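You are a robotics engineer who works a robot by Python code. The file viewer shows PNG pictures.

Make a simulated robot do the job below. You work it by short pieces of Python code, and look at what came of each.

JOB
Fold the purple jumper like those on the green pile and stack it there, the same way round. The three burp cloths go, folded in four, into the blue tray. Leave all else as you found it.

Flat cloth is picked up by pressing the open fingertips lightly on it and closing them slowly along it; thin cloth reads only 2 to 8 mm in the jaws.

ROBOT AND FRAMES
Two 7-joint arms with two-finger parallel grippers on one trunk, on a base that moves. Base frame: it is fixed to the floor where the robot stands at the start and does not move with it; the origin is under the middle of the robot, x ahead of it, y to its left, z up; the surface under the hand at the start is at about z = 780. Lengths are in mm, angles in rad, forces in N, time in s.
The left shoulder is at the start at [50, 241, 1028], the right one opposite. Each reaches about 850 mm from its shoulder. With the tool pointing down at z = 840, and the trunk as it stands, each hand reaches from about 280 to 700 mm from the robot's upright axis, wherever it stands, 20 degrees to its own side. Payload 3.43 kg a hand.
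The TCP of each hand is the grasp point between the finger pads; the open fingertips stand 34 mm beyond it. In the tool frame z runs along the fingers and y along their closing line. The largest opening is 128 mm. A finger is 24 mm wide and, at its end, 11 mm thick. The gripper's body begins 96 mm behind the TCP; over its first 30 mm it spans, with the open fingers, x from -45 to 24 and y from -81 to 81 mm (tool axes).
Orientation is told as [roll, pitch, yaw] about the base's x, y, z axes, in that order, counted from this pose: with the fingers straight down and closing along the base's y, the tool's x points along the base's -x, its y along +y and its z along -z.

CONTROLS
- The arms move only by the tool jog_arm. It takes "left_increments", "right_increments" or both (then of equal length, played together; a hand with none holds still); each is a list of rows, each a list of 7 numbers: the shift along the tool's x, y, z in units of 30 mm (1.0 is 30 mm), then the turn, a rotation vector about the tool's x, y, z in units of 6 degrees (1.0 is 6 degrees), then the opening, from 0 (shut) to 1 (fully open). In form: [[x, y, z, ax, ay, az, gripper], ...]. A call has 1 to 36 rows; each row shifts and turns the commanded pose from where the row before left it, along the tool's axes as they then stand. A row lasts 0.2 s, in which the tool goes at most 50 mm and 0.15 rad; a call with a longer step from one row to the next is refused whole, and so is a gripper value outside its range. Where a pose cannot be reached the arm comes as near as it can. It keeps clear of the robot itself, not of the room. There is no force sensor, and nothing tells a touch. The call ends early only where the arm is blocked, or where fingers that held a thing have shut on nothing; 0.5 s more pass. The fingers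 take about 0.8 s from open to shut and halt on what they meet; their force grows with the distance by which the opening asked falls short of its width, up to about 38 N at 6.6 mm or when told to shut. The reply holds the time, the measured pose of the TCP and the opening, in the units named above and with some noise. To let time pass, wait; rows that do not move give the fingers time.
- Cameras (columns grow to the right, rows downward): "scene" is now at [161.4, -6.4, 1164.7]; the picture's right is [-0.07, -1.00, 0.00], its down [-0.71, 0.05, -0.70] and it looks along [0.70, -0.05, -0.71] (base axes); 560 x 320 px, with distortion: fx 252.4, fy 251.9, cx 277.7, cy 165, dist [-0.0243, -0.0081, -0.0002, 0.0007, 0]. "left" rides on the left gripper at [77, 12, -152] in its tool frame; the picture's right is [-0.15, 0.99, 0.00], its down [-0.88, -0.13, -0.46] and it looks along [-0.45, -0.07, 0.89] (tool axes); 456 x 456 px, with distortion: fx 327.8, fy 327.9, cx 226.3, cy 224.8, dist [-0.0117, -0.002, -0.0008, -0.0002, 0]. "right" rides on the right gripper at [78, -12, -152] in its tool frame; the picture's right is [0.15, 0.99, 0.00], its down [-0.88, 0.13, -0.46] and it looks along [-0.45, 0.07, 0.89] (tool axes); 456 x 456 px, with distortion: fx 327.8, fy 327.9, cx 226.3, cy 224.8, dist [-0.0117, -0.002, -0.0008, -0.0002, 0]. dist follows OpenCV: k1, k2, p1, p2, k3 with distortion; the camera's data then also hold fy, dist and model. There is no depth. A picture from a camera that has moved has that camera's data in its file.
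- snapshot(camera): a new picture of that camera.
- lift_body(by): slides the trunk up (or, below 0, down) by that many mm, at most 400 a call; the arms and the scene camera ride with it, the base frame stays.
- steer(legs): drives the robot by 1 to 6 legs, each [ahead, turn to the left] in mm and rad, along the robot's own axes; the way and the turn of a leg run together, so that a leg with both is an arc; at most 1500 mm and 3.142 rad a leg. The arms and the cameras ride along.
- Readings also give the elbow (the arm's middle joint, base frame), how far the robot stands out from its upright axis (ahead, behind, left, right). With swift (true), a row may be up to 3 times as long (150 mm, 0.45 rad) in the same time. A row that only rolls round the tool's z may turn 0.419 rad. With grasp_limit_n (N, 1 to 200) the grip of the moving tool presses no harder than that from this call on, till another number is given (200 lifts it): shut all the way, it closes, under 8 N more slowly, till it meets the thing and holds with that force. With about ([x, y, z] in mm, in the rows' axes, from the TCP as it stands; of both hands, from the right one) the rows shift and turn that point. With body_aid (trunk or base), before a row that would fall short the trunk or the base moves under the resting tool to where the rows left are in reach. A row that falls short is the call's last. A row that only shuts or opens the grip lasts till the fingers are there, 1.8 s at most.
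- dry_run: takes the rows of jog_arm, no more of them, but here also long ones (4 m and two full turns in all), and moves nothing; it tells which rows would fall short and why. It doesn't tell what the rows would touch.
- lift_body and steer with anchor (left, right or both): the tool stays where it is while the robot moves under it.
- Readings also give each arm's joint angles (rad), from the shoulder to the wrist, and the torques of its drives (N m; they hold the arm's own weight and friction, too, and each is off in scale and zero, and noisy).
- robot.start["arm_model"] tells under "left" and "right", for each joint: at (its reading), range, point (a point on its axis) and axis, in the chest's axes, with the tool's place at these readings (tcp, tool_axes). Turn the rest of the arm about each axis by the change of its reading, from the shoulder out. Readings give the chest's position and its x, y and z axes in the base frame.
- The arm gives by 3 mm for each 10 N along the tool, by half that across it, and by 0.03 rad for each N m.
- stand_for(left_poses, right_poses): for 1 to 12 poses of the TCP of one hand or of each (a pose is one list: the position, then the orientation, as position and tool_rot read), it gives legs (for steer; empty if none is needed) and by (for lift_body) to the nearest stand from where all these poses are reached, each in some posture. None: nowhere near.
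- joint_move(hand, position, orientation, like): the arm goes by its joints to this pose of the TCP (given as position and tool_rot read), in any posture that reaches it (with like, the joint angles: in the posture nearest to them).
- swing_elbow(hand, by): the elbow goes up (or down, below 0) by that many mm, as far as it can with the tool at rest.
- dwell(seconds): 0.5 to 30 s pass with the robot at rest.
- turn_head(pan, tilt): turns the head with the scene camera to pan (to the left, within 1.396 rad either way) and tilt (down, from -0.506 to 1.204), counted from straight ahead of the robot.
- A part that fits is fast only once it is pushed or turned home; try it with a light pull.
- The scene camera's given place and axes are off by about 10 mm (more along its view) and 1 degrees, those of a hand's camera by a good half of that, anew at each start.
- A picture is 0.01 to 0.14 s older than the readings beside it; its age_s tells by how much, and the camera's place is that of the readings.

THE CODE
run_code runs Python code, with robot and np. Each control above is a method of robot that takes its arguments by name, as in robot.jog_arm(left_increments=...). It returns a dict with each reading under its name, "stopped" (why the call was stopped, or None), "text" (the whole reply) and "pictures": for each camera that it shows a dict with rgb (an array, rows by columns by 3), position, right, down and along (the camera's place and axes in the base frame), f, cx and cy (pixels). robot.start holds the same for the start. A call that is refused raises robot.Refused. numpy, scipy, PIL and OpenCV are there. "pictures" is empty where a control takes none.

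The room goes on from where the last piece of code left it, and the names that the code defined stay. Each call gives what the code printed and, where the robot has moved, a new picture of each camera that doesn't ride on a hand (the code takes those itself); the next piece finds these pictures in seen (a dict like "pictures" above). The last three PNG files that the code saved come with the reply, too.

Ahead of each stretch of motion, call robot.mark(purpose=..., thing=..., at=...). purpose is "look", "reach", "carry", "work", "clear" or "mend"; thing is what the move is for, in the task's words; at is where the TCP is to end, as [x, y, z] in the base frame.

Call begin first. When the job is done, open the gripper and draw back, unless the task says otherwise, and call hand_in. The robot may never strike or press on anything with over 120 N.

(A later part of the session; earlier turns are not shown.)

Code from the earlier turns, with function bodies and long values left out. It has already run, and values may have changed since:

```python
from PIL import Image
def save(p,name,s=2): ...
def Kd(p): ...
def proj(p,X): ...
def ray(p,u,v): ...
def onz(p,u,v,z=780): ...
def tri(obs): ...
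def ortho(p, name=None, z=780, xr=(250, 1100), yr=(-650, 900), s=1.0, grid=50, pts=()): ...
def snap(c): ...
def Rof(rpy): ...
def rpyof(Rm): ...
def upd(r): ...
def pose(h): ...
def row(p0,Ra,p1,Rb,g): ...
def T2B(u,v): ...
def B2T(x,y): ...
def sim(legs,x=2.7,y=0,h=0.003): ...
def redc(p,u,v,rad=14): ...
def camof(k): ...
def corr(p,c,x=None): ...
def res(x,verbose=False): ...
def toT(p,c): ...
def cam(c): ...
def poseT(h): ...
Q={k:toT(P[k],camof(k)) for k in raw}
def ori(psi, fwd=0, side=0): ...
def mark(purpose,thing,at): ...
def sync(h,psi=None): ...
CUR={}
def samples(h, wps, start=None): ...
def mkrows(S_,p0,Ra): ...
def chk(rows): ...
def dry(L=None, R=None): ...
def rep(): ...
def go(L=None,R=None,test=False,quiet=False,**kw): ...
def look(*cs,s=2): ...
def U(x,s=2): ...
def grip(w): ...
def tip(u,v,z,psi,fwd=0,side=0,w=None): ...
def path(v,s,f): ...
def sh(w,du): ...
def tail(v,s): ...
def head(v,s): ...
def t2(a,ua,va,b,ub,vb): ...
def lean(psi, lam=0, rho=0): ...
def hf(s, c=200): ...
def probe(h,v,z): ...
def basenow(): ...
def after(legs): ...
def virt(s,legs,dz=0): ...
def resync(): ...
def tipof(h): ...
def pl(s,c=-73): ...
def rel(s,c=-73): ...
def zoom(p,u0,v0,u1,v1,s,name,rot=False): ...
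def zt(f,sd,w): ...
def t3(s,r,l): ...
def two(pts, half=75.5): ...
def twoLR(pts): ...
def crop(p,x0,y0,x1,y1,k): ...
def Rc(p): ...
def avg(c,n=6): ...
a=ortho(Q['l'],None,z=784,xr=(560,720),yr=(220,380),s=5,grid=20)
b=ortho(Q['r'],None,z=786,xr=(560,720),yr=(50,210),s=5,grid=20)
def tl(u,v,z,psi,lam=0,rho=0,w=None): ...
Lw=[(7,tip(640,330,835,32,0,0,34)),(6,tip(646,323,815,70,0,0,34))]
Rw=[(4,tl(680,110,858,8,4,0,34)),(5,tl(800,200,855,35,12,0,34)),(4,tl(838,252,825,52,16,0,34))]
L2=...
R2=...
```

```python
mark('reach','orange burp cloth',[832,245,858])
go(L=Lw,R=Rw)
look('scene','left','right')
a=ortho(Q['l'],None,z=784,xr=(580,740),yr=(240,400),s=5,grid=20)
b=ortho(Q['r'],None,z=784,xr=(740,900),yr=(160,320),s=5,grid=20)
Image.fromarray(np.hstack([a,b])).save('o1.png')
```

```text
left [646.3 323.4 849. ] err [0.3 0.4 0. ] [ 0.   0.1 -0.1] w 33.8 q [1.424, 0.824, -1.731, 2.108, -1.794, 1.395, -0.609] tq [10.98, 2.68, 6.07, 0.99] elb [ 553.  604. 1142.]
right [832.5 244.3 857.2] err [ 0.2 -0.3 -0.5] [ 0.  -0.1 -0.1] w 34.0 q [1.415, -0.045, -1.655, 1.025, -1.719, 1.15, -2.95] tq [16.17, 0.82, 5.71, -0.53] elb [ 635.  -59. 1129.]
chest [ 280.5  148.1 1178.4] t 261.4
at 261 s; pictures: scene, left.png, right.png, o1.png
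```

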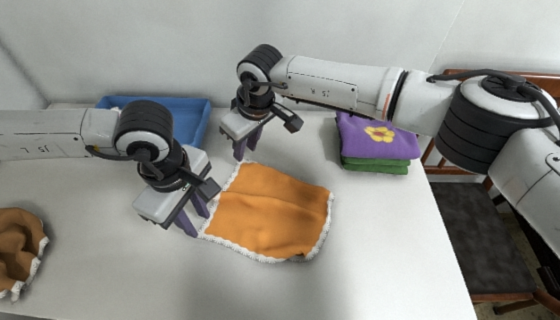

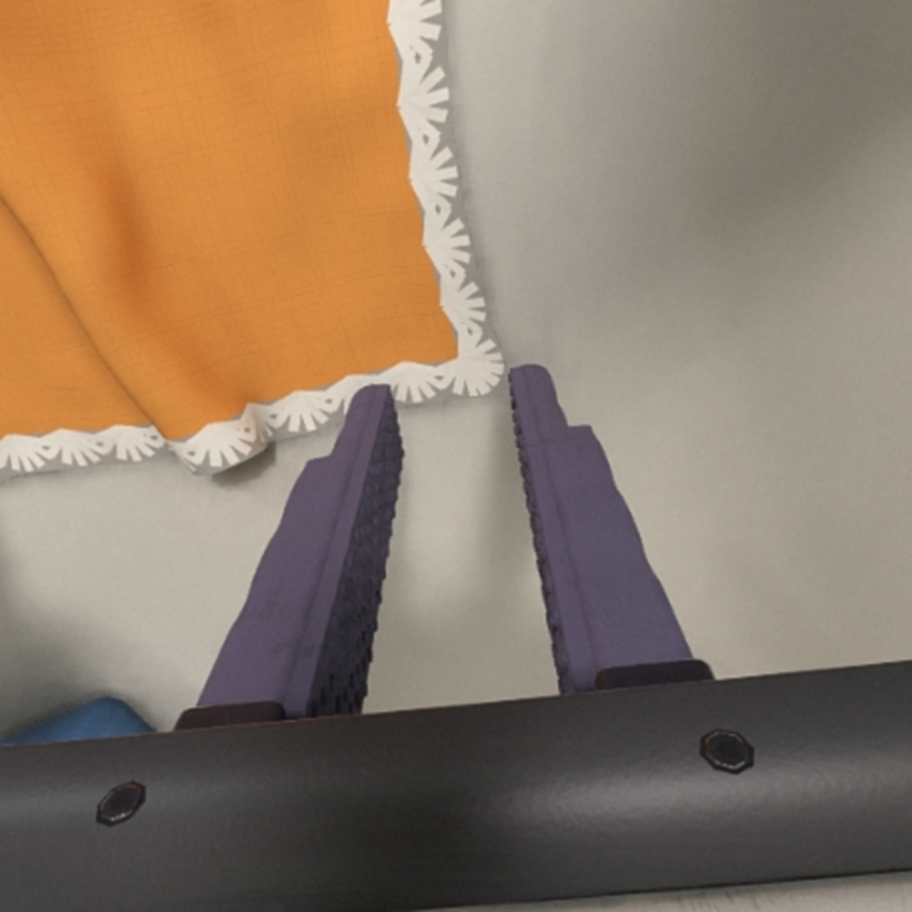

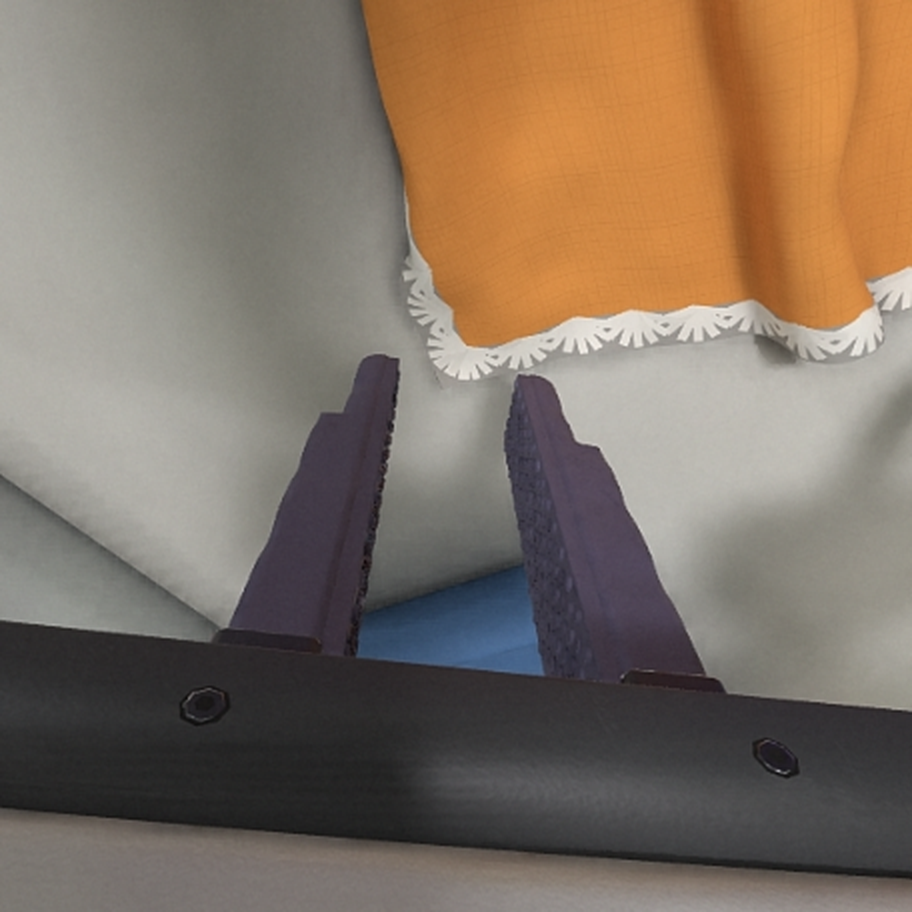

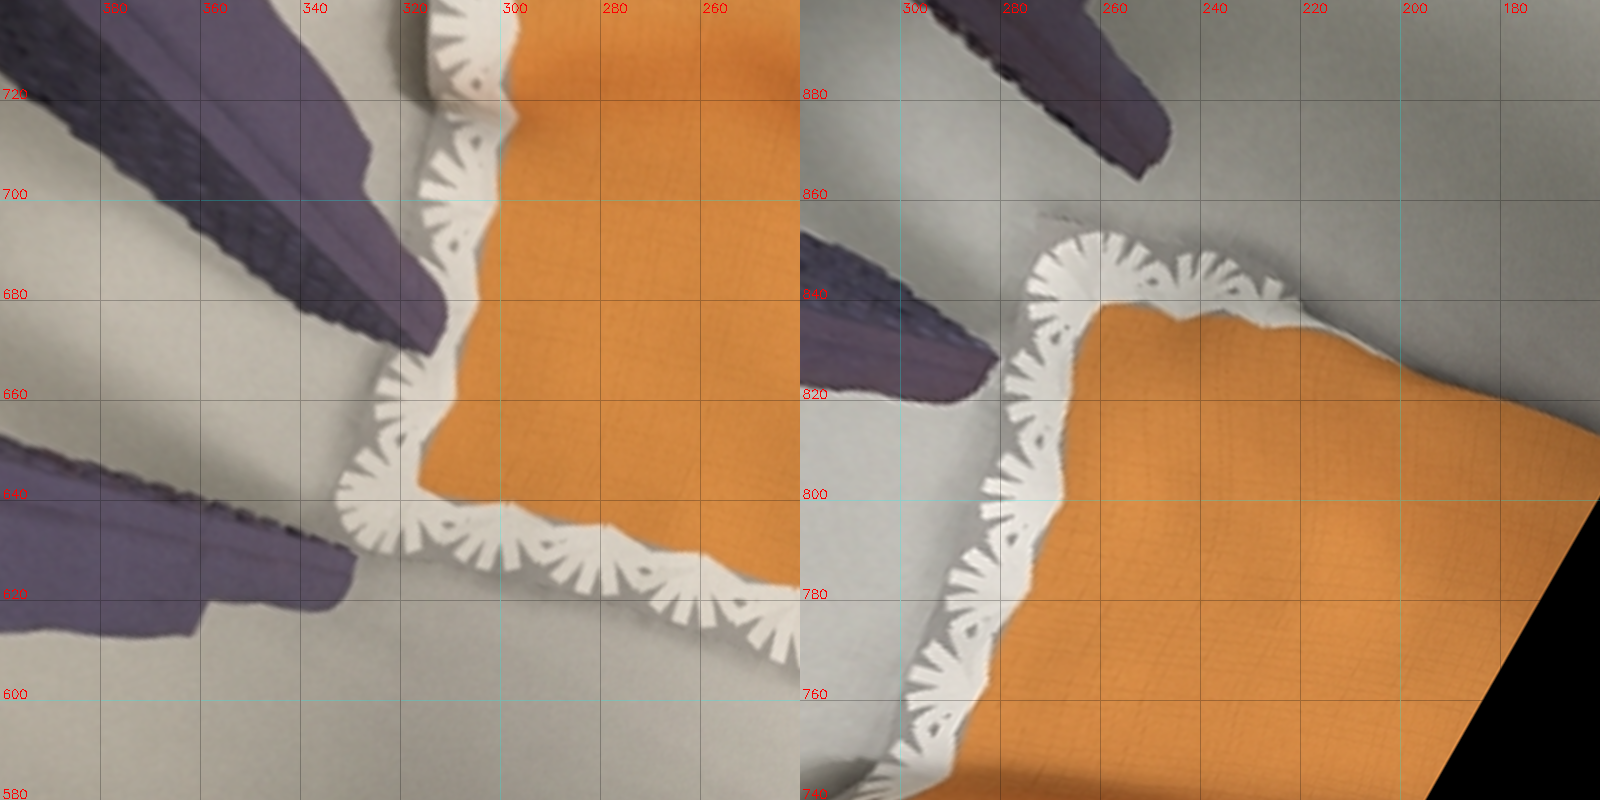

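```python
mark('reach','orange burp cloth',[832,256,816])
go(L=[(2,tip(647.5,320,793,73,0,0,34)),(2,tip(648,319,781.0,73,0,0,34))],R=[(2,tl(838,261,797,52,15,0,34)),(2,tl(838,263,zt(15,0,0)-1.6,52,15,0,34))])
mark('work','orange burp cloth',[828,258,816])
go(L=[(6,tip(654.5,317,780.8,73,0,0,0))],R=[(6,tl(832.5,266,zt(15,0,0)-1.8,52,15,0,0))])
look('left','right')
```

```text
left [647.7 319.2 815.7] err [-0.3  0.2  0.7] [ 0.2 -0.2 -0.1] w 33.8 q [1.381, 0.789, -1.791, 2.063, -1.869, 1.326, -0.543] tq [10.23, 2.84, 6.12, 0.99] elb [ 559.  595. 1130.]
right [832.4 255.2 817.7] err [-0.1 -0.8  1.2] [-0.2 -0.1 -0. ] w 34.0 q [1.347, -0.131, -1.682, 0.878, -1.731, 1.112, -3.004] tq [15.05, 0.93, 3.93, 0.17] elb [ 628.  -33. 1109.]
chest [ 280.3  147.9 1178.2] t 262.7
left [653.4 317.2 815.7] err [-1.1  0.2  0.9] [ 0.1 -0.   0.1] w 2.2 q [1.381, 0.775, -1.785, 2.037, -1.855, 1.328, -0.555] tq [10.83, 1.87, 6.07, 0.02] elb [ 561.  592. 1129.]
right [827.8 258.5 817.9] err [ 0.7 -0.6  1.6] [ 0.1 -0.1  0. ] w 2.5 q [1.347, -0.127, -1.684, 0.901, -1.735, 1.108, -2.985] tq [14.22, 0.88, 3.6, 0.18] elb [ 627.  -34. 1108.]
chest [ 280.2  147.9 1178.1] t 264.3
at 264 s; pictures: scene, left.png, right.png
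```

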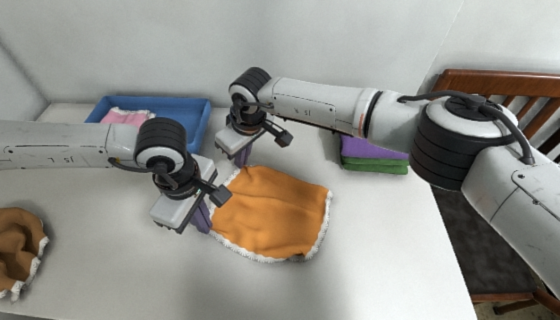

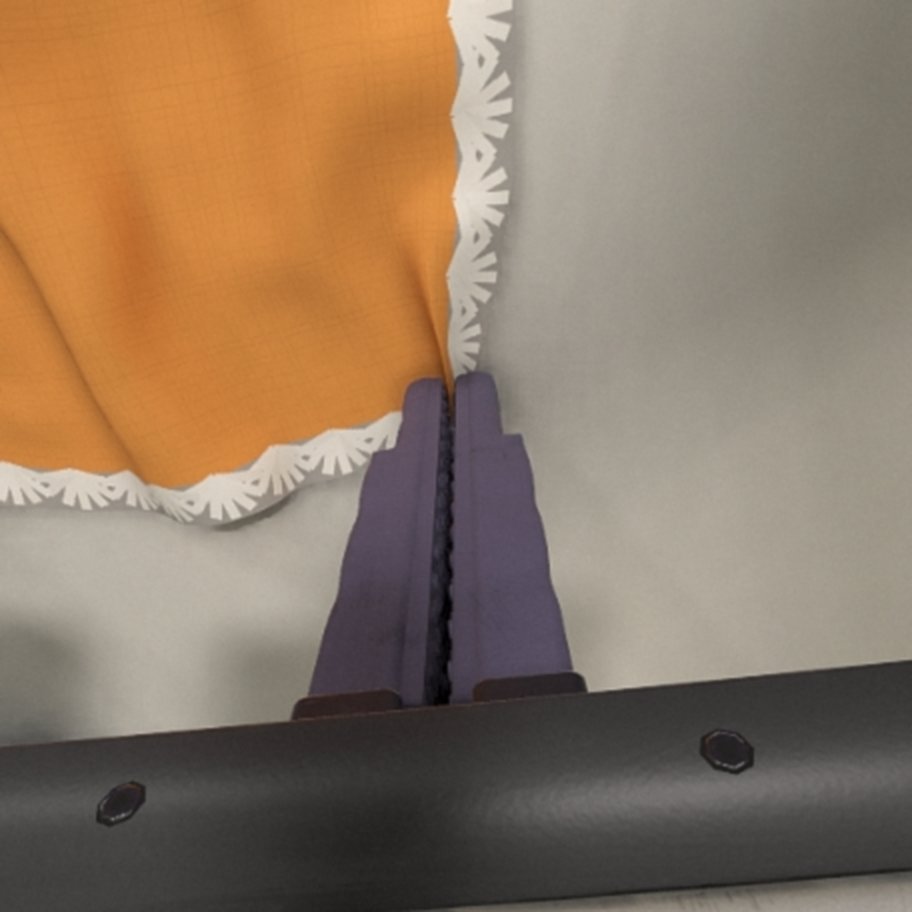

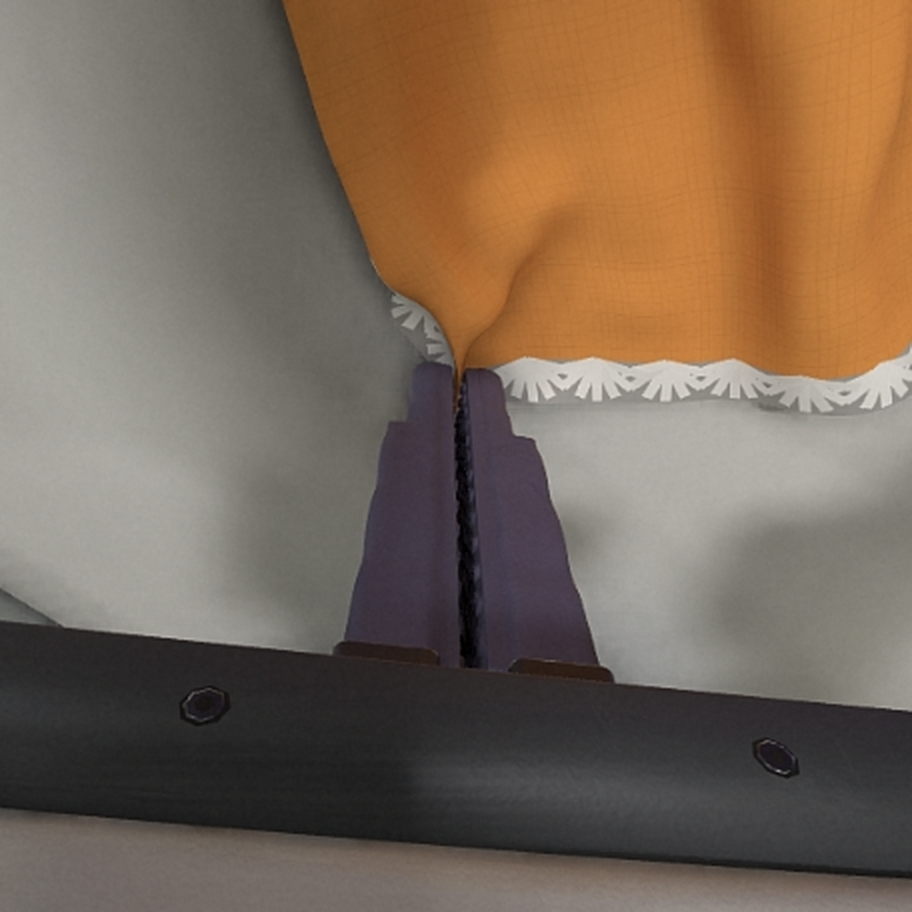

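```python
def pair(n,cu,cv,z,th,H,oL,oR):
    d=np.array([np.cos(np.radians(th)),np.sin(np.radians(th))])
    a=np.array([cu,cv])+H*d; b=np.array([cu,cv])-H*d
    return (n,tip(*a,z,*oL)),(n,tip(*b,z,*oR))
def pairs(rows):
    P=[pair(*r) for r in rows]; return dict(L=[p[0] for p in P],R=[p[1] for p in P])
print(CUR)
oR=tuple(CUR['right'][3:6])
W=pairs([(2,746,283,825,162,94,(71,1,-1),(oR[0]-3,oR[1]+1,oR[2])),
         (3,756,245,915,148,97,(57,8,-5),(38,15,12)),
         (4,780,195,1005,120,99,(30,20,-8),(14,24,11)),
         (4,818,163,1058,95,100,(5,30,-10),(-6,30,10)),
         (2,838,158,1062,90,100,(0,32,-10),(-10,32,10))])
go(**W,test=True)
```

```text
{'left': array([654.5, 317. , 814.8,  73. ,   0. ,   0. ,   0. ]), 'right': array([827.08227288, 259.06562551, 816.34730664,  52.95946057,
         9.16887481,  11.92269857,   0.        ])}
rows 15 {'left': (np.float64(32.6), np.float64(0.134)), 'right': (np.float64(39.1), np.float64(0.118))}
every row is in reach
at 264 s; pictures: scene
```

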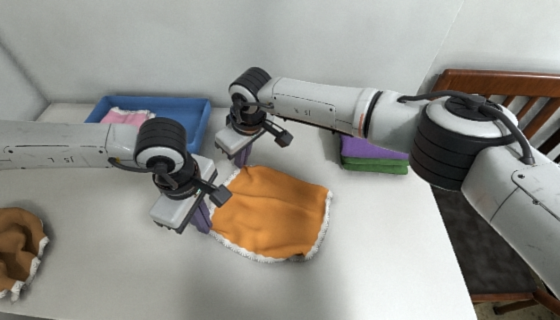

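```python
mark('work','orange burp cloth',[820,263,1090])
go(**W)
look('scene','left','right')
```

```text
left [ 819.9  263.7 1090.3] err [-0.1  0.7 -0.1] [ 0.2 -0.1 -0.2] w 2.0 q [1.805, 0.686, -1.501, 1.887, -1.806, 1.382, -1.859] tq [13.83, 0.63, 7.07, -1.83] elb [ 576.  569. 1238.]
right [ 820.4   52.6 1089.5] err [ 0.4 -0.4 -0.9] [ 0.  -0.2  0.1] w 2.2 q [1.777, 0.625, -1.471, 1.864, -1.833, 1.405, -1.649] tq [14.06, 2.08, 6.53, -2.33] elb [ 588. -258. 1234.]
chest [ 280.7  148.  1178.1] t 268.1
at 270 s; pictures: scene, scene.png, left.png, right.png
```

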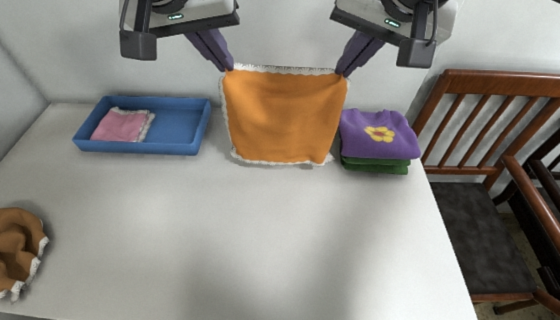

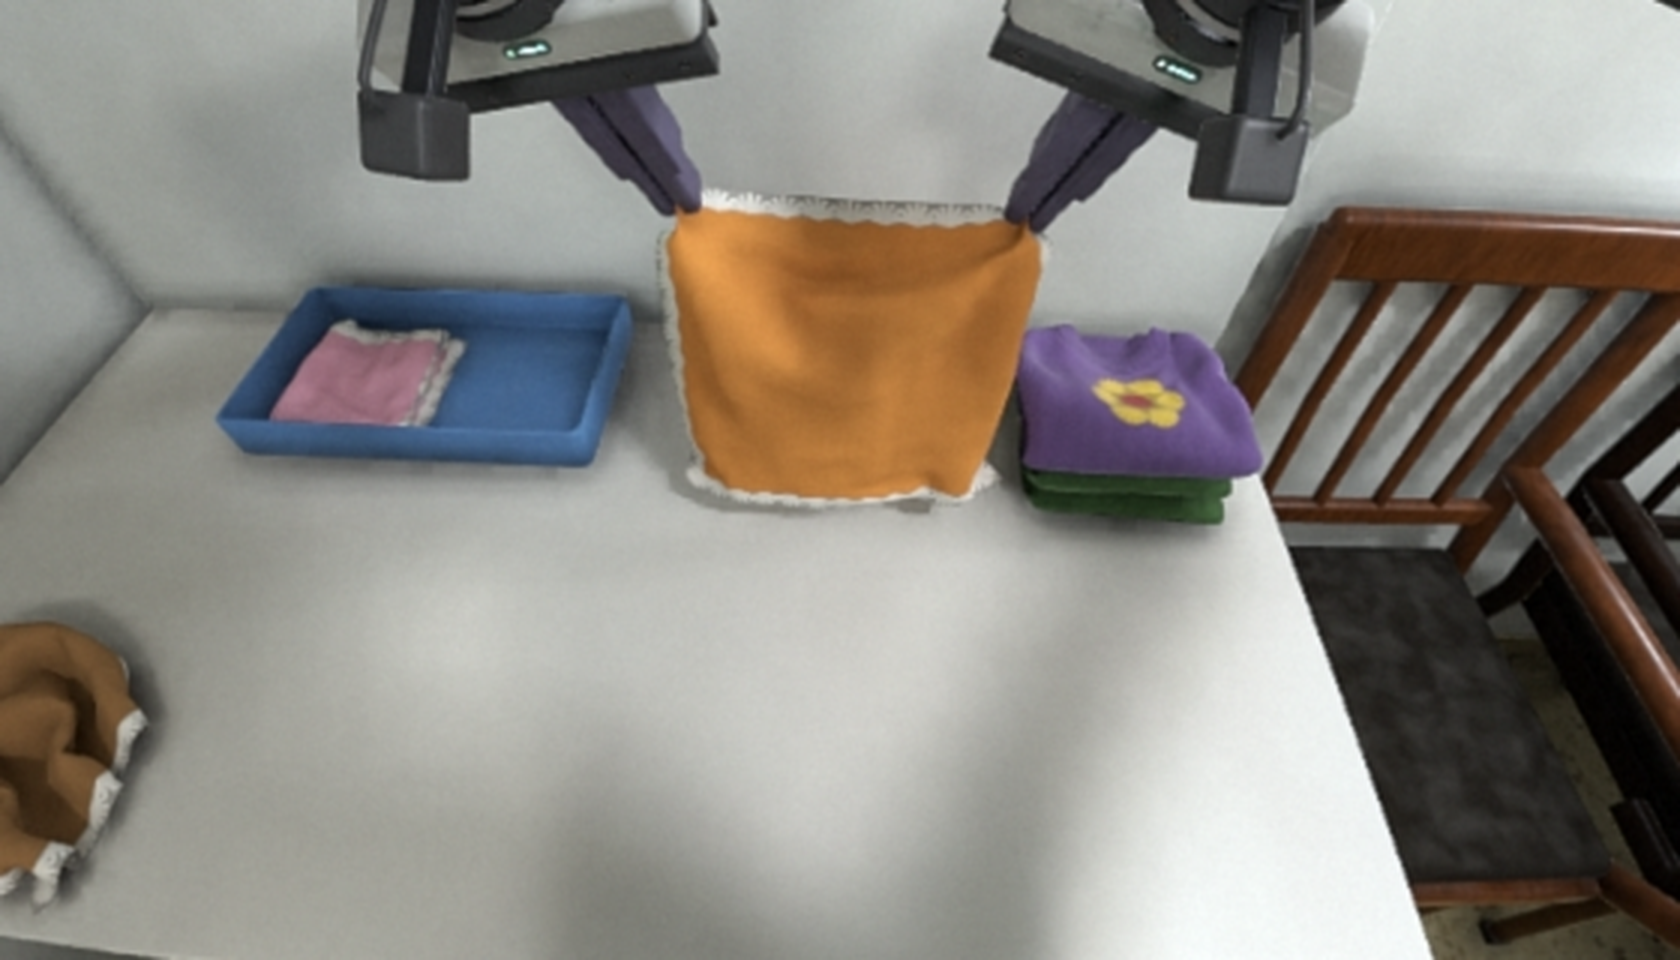

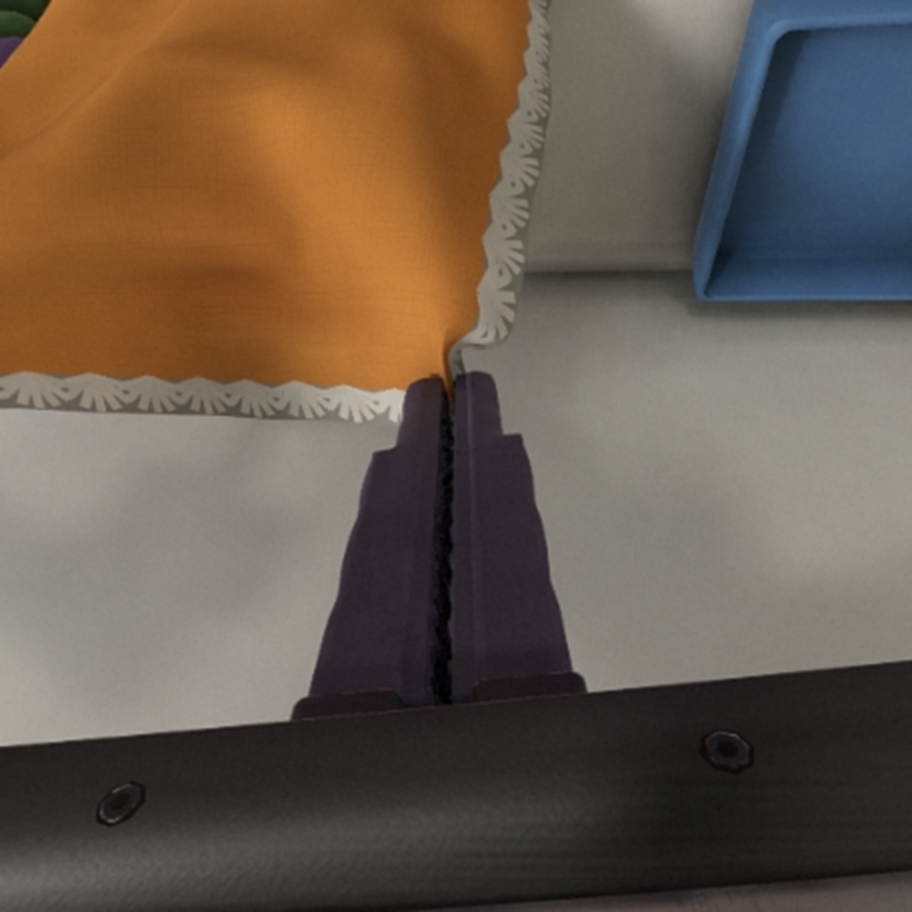

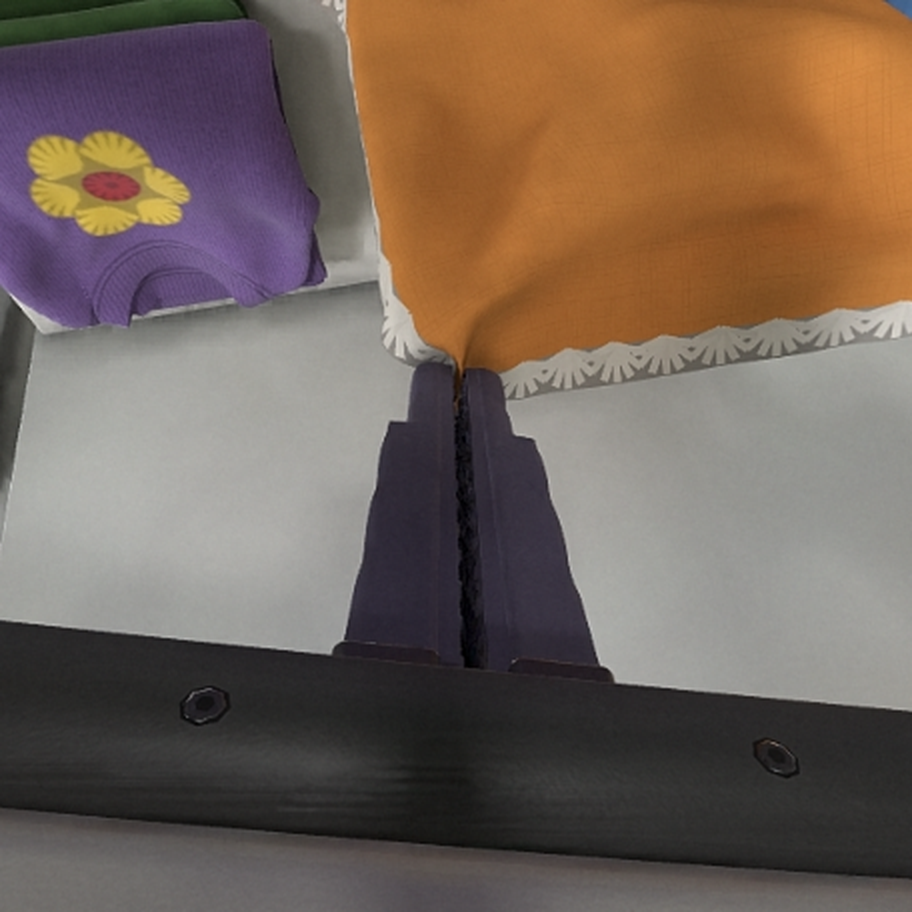

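```python
avg('scene',6)
zoom(Q['s'],210,55,360,180,9,'z1.png')
print(t2('s',995,480,'r',325,3))
for px in ((690,478),(995,480),(820,505),(930,492)):
    r=ray(Q['s'],U(px[0],3),U(px[1],3)); o=Q['s']['position']
    print(px,[(o+r*(u_-o[0])/r[0]).round() for u_ in (820,840,860)])
```

```text
[827.4  39.  828.5] [array([-1.3, -1. ]), array([-3.8, -2.6])]
[827.36626156  38.98761515 828.47777421]
(690, 478) [array([820., 286., 820.]), array([840., 293., 795.]), array([860., 300., 769.])]
(995, 480) [array([820.,  37., 834.]), array([840.,  31., 809.]), array([860.,  26., 785.])]
(820, 505) [array([820., 179., 790.]), array([840., 180., 763.]), array([860., 181., 737.])]
(930, 492) [array([820.,  88., 815.]), array([840.,  84., 789.]), array([860.,  81., 764.])]
at 270 s; pictures: z1.png
```

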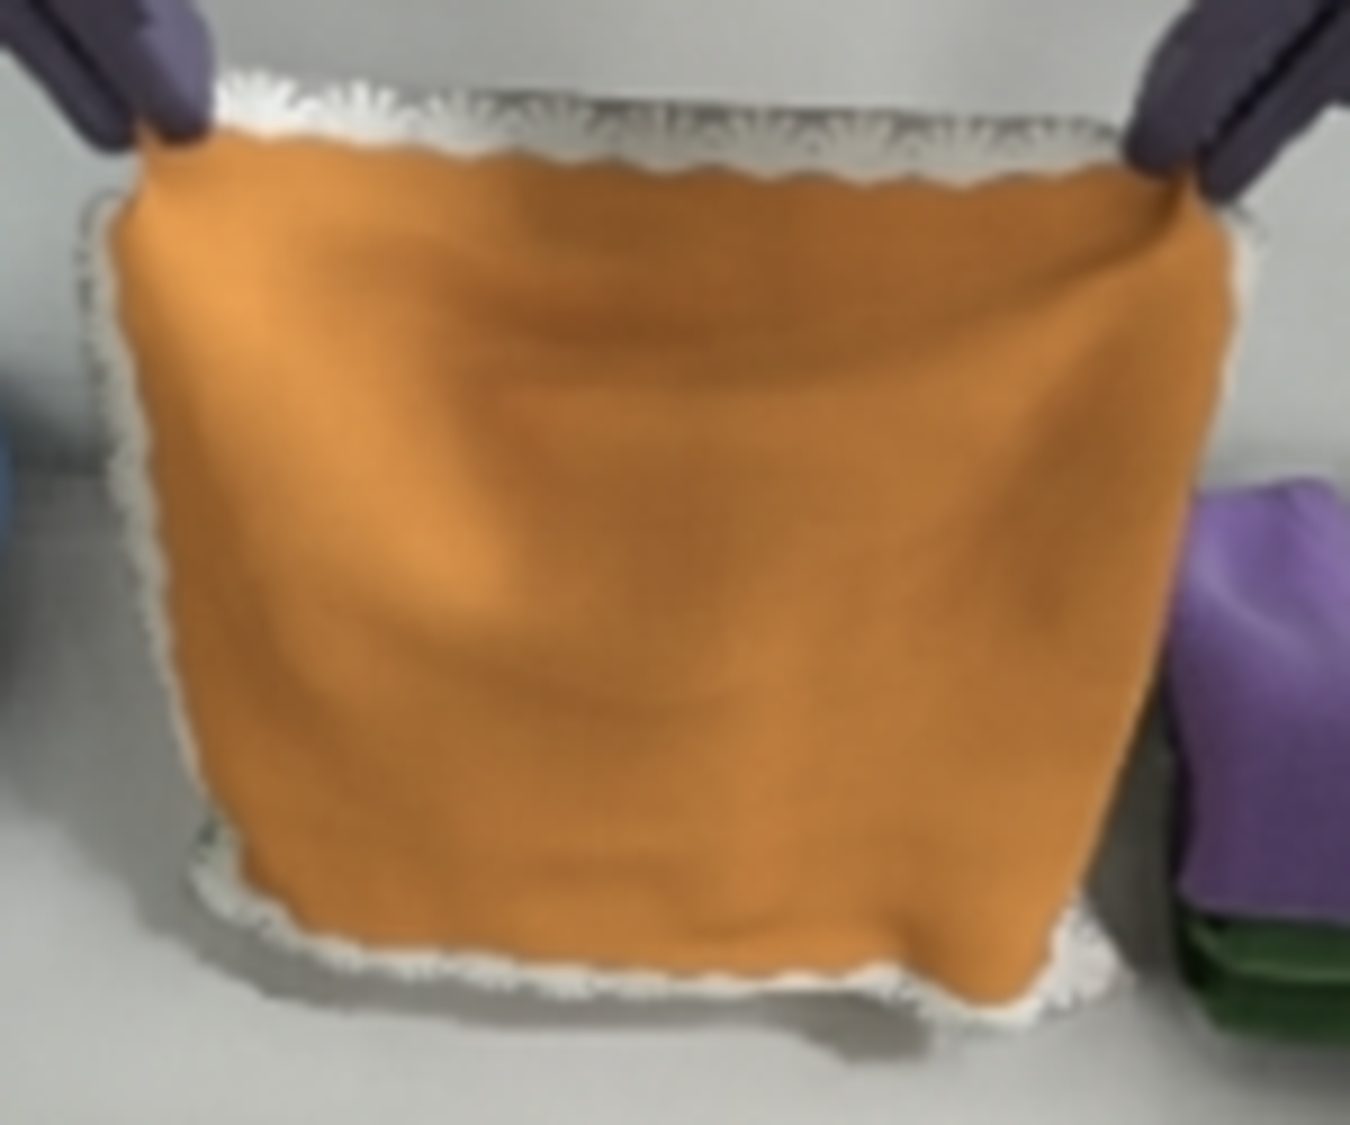

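```python
mark('work','orange burp cloth',[675,262,928])
W=pairs([(3,820,158,1008,90,101,(0,30,-10),(-8,30,10)),
         (3,757,158,952,90,101,(0,25,-10),(-8,25,10)),
         (4,687,158,897,90,101,(0,20,-10),(-8,20,10))])
go(**W)
look('scene','left','right')
```

```text
left [675.5 264.6 928.8] err [0.2 0.1 0.3] [-0.1  0.2  0.3] w 2.0 q [1.55, 0.813, -1.672, 2.321, -2.009, 1.318, -1.534] tq [10.79, 1.25, 6.79, -0.56] elb [ 559.  600. 1172.]
right [675.8  50.6 928.3] err [ 0.4 -0.9 -0.2] [-0.1  0.2  0.1] w 2.2 q [1.531, 0.737, -1.651, 2.295, -2.018, 1.347, -1.361] tq [12.26, 1.99, 5.71, -0.43] elb [ 573. -287. 1167.]
chest [ 280.8  148.1 1178.5] t 273.0
at 273 s; pictures: scene, scene.png, left.png, right.png
```

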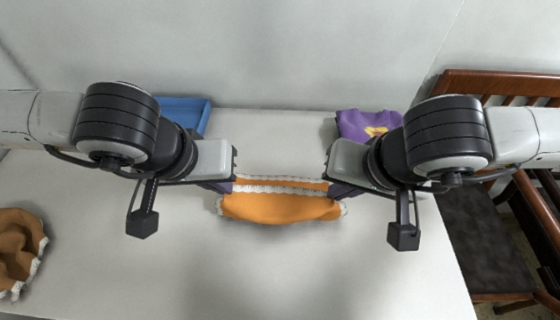

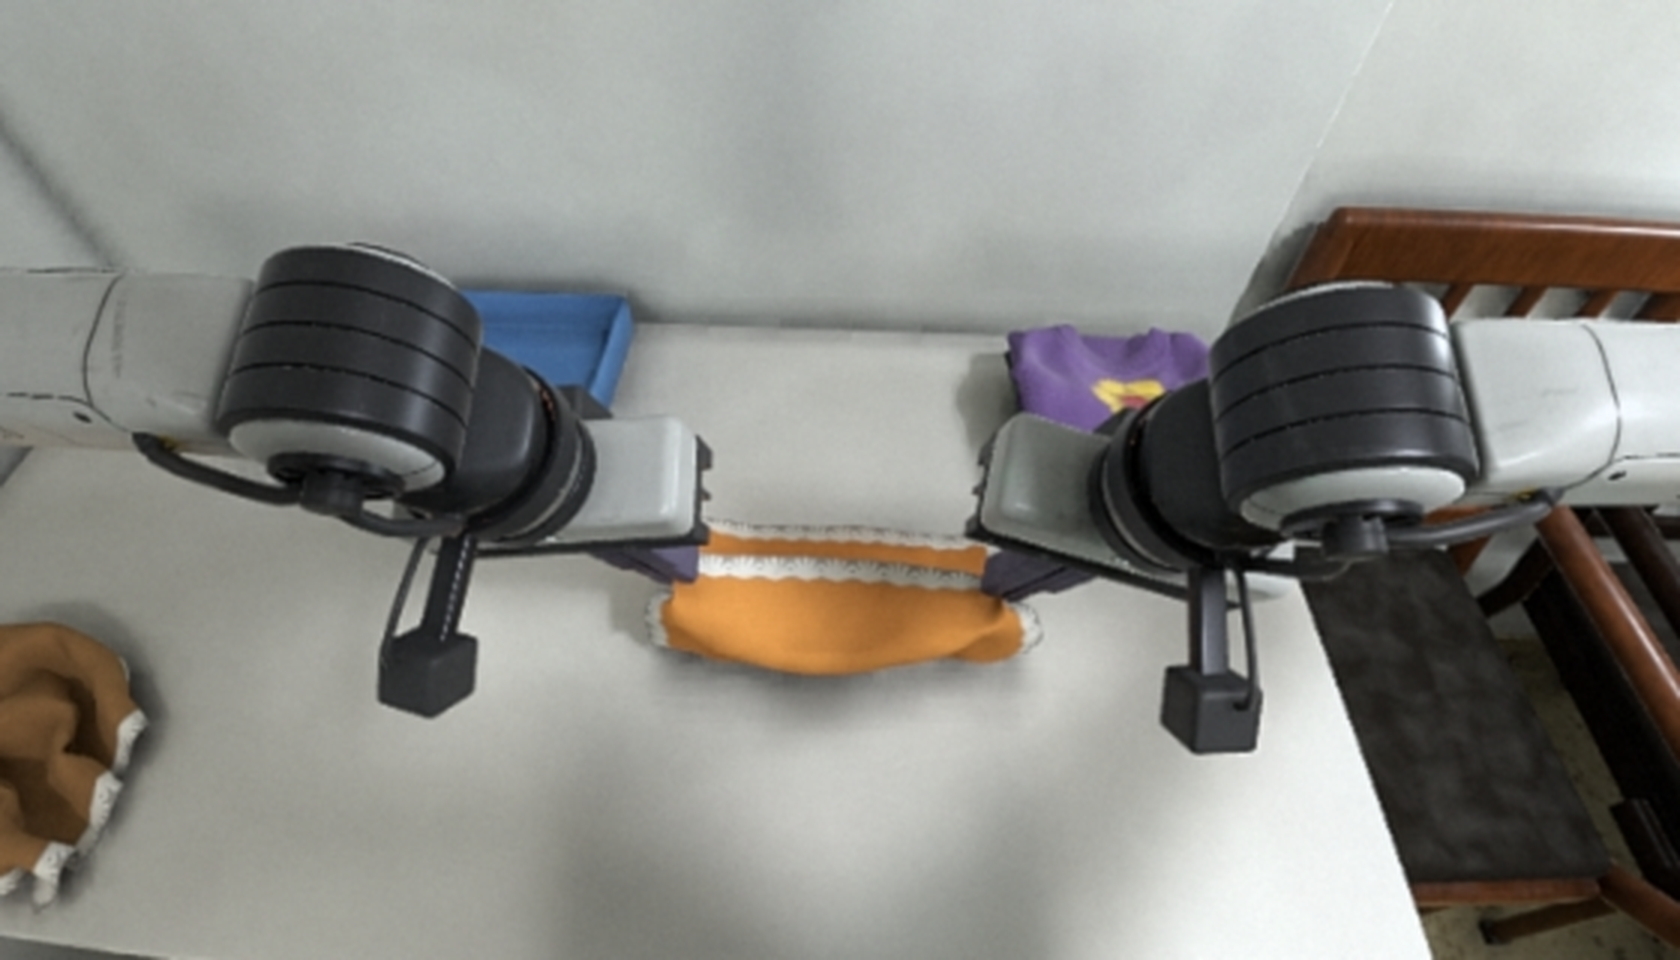

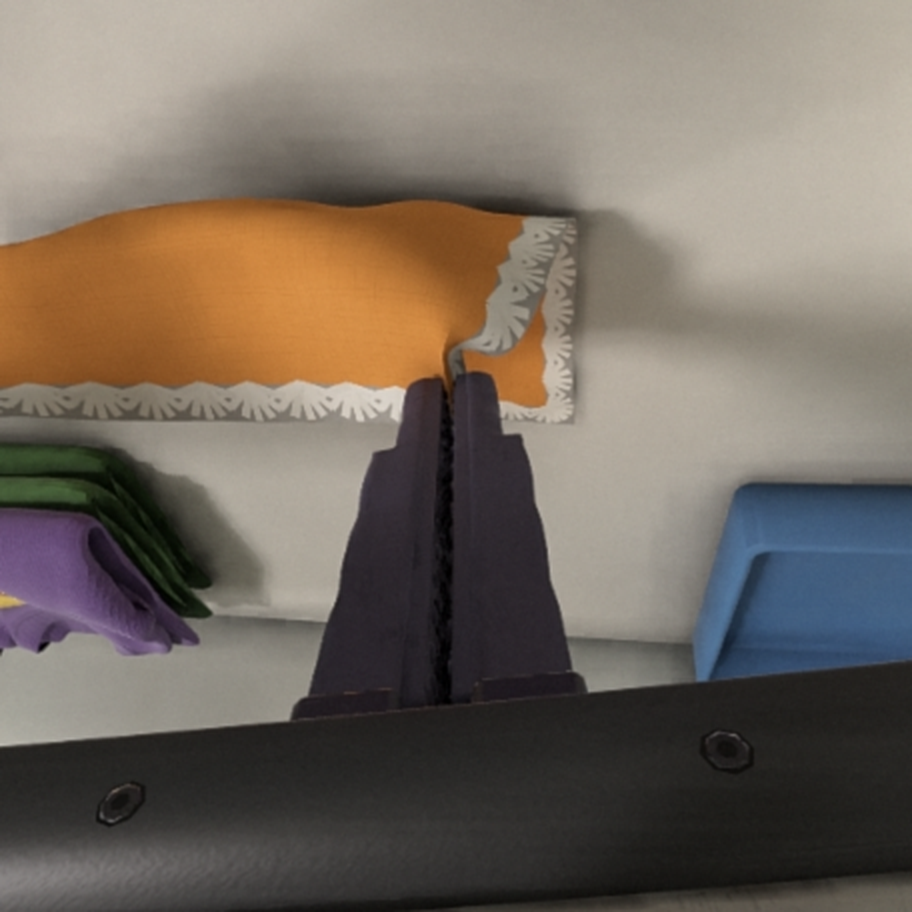

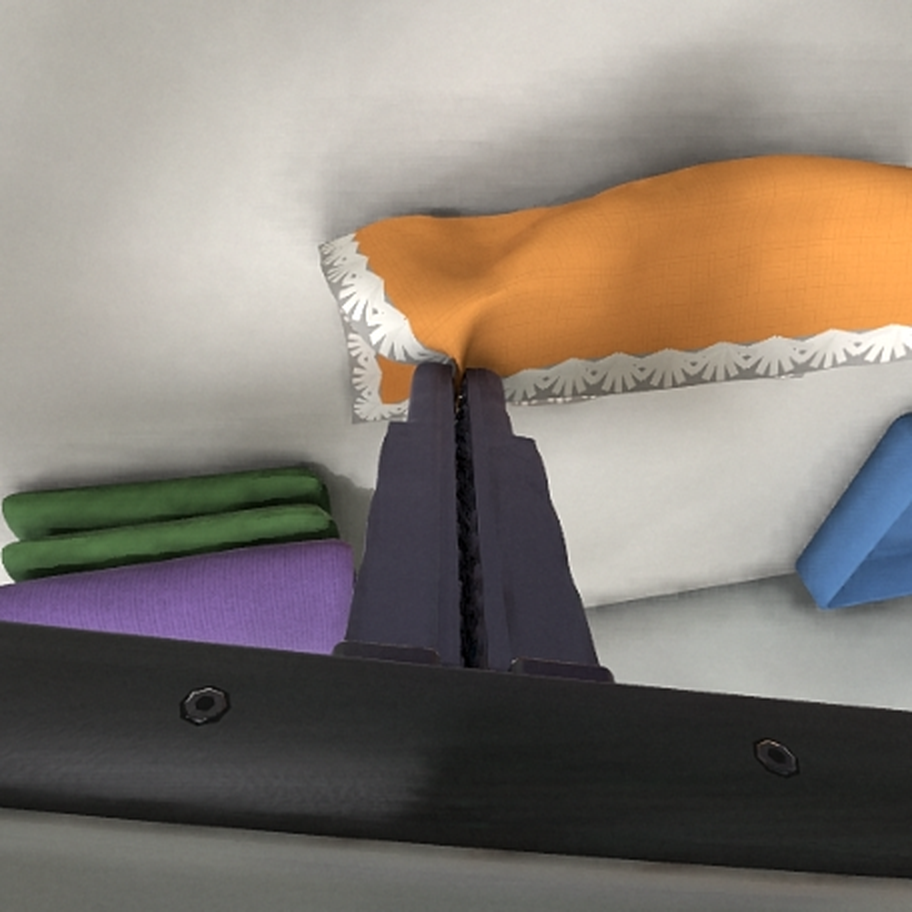

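```python
print(onz(Q['l'],U(575),U(424),783).round(1),onz(Q['r'],U(353),U(424),783).round(1))
print(onz(Q['s'],U(850,3),U(526,3),783).round(1))
a=ortho(Q['l'],None,z=783,xr=(660,860),yr=(170,330),s=4,grid=20)
b=ortho(Q['r'],None,z=783,xr=(660,860),yr=(-10,150),s=4,grid=20)
Image.fromarray(np.hstack([a,b])).save('o1.png')
```

```text
[808.9 295.3 783. ] [804.2  20.9 783. ]
[804.9 152.2 783. ]
at 273 s; pictures: o1.png
```

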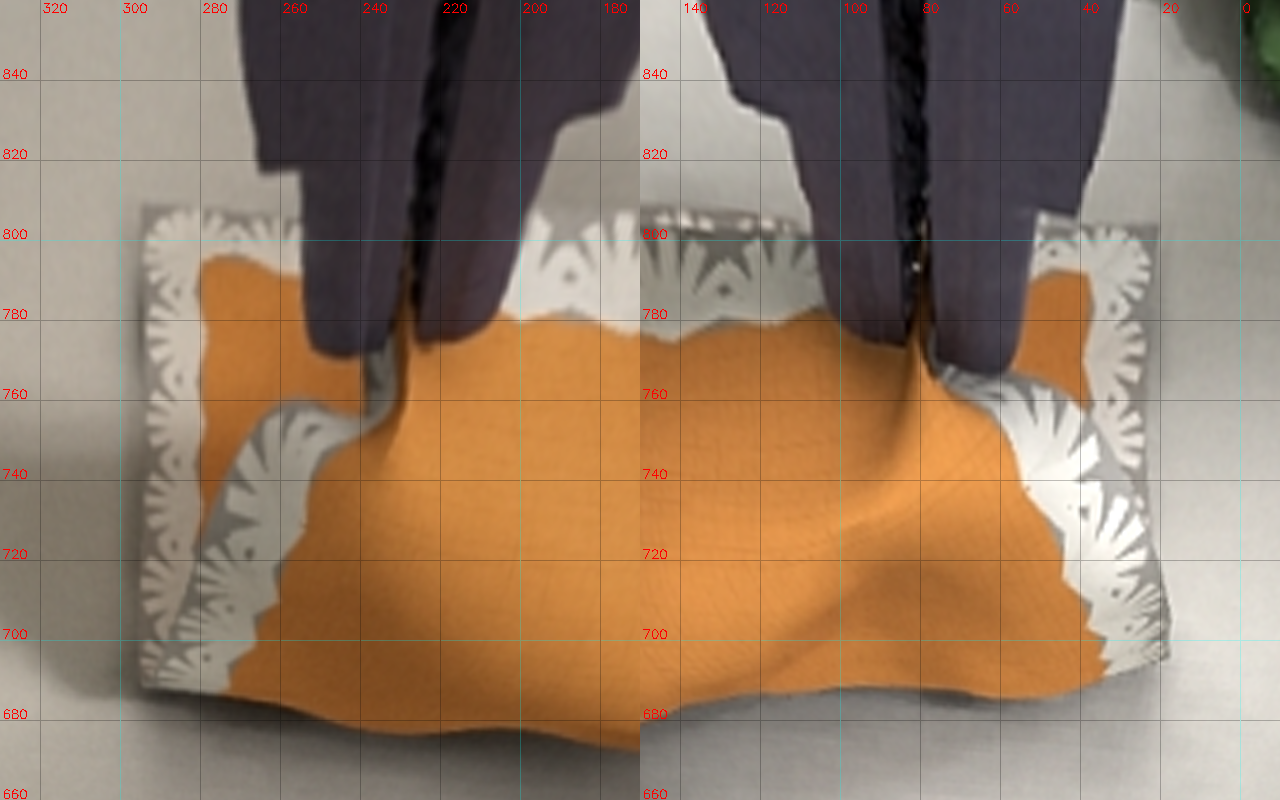

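```python
mark('work','orange burp cloth',[792,264,830])
W=pairs([(3,720,158,878,89.5,101,(0,15,-10),(-8,17,10)),
         (3,768,158,832,89,101,(-1,9,-10),(-10,14,10)),
         (3,793,158,797,89,101,(-1,4,-10),(-12,12,10))])
go(**W)
look('scene','left','right')
```

```text
left [792.8 265.6 831.8] err [0.4 0.7 1.4] [-0.  -0.1  0.3] w 2.0 q [1.407, 0.572, -1.698, 1.536, -1.667, 1.164, -2.173] tq [14.7, 1.2, 7.31, -0.13] elb [ 598.  539. 1132.]
right [784.7  50.2 829.6] err [ 0.5 -1.1 -0.2] [-0.3  0.   0.3] w 2.2 q [1.381, 0.578, -1.703, 1.686, -1.894, 1.121, -1.735] tq [14.74, 2.09, 6.39, -0.02] elb [ 596. -246. 1125.]
chest [ 280.7  148.1 1178.5] t 276.2
at 276 s; pictures: scene, scene.png, left.png, right.png
```

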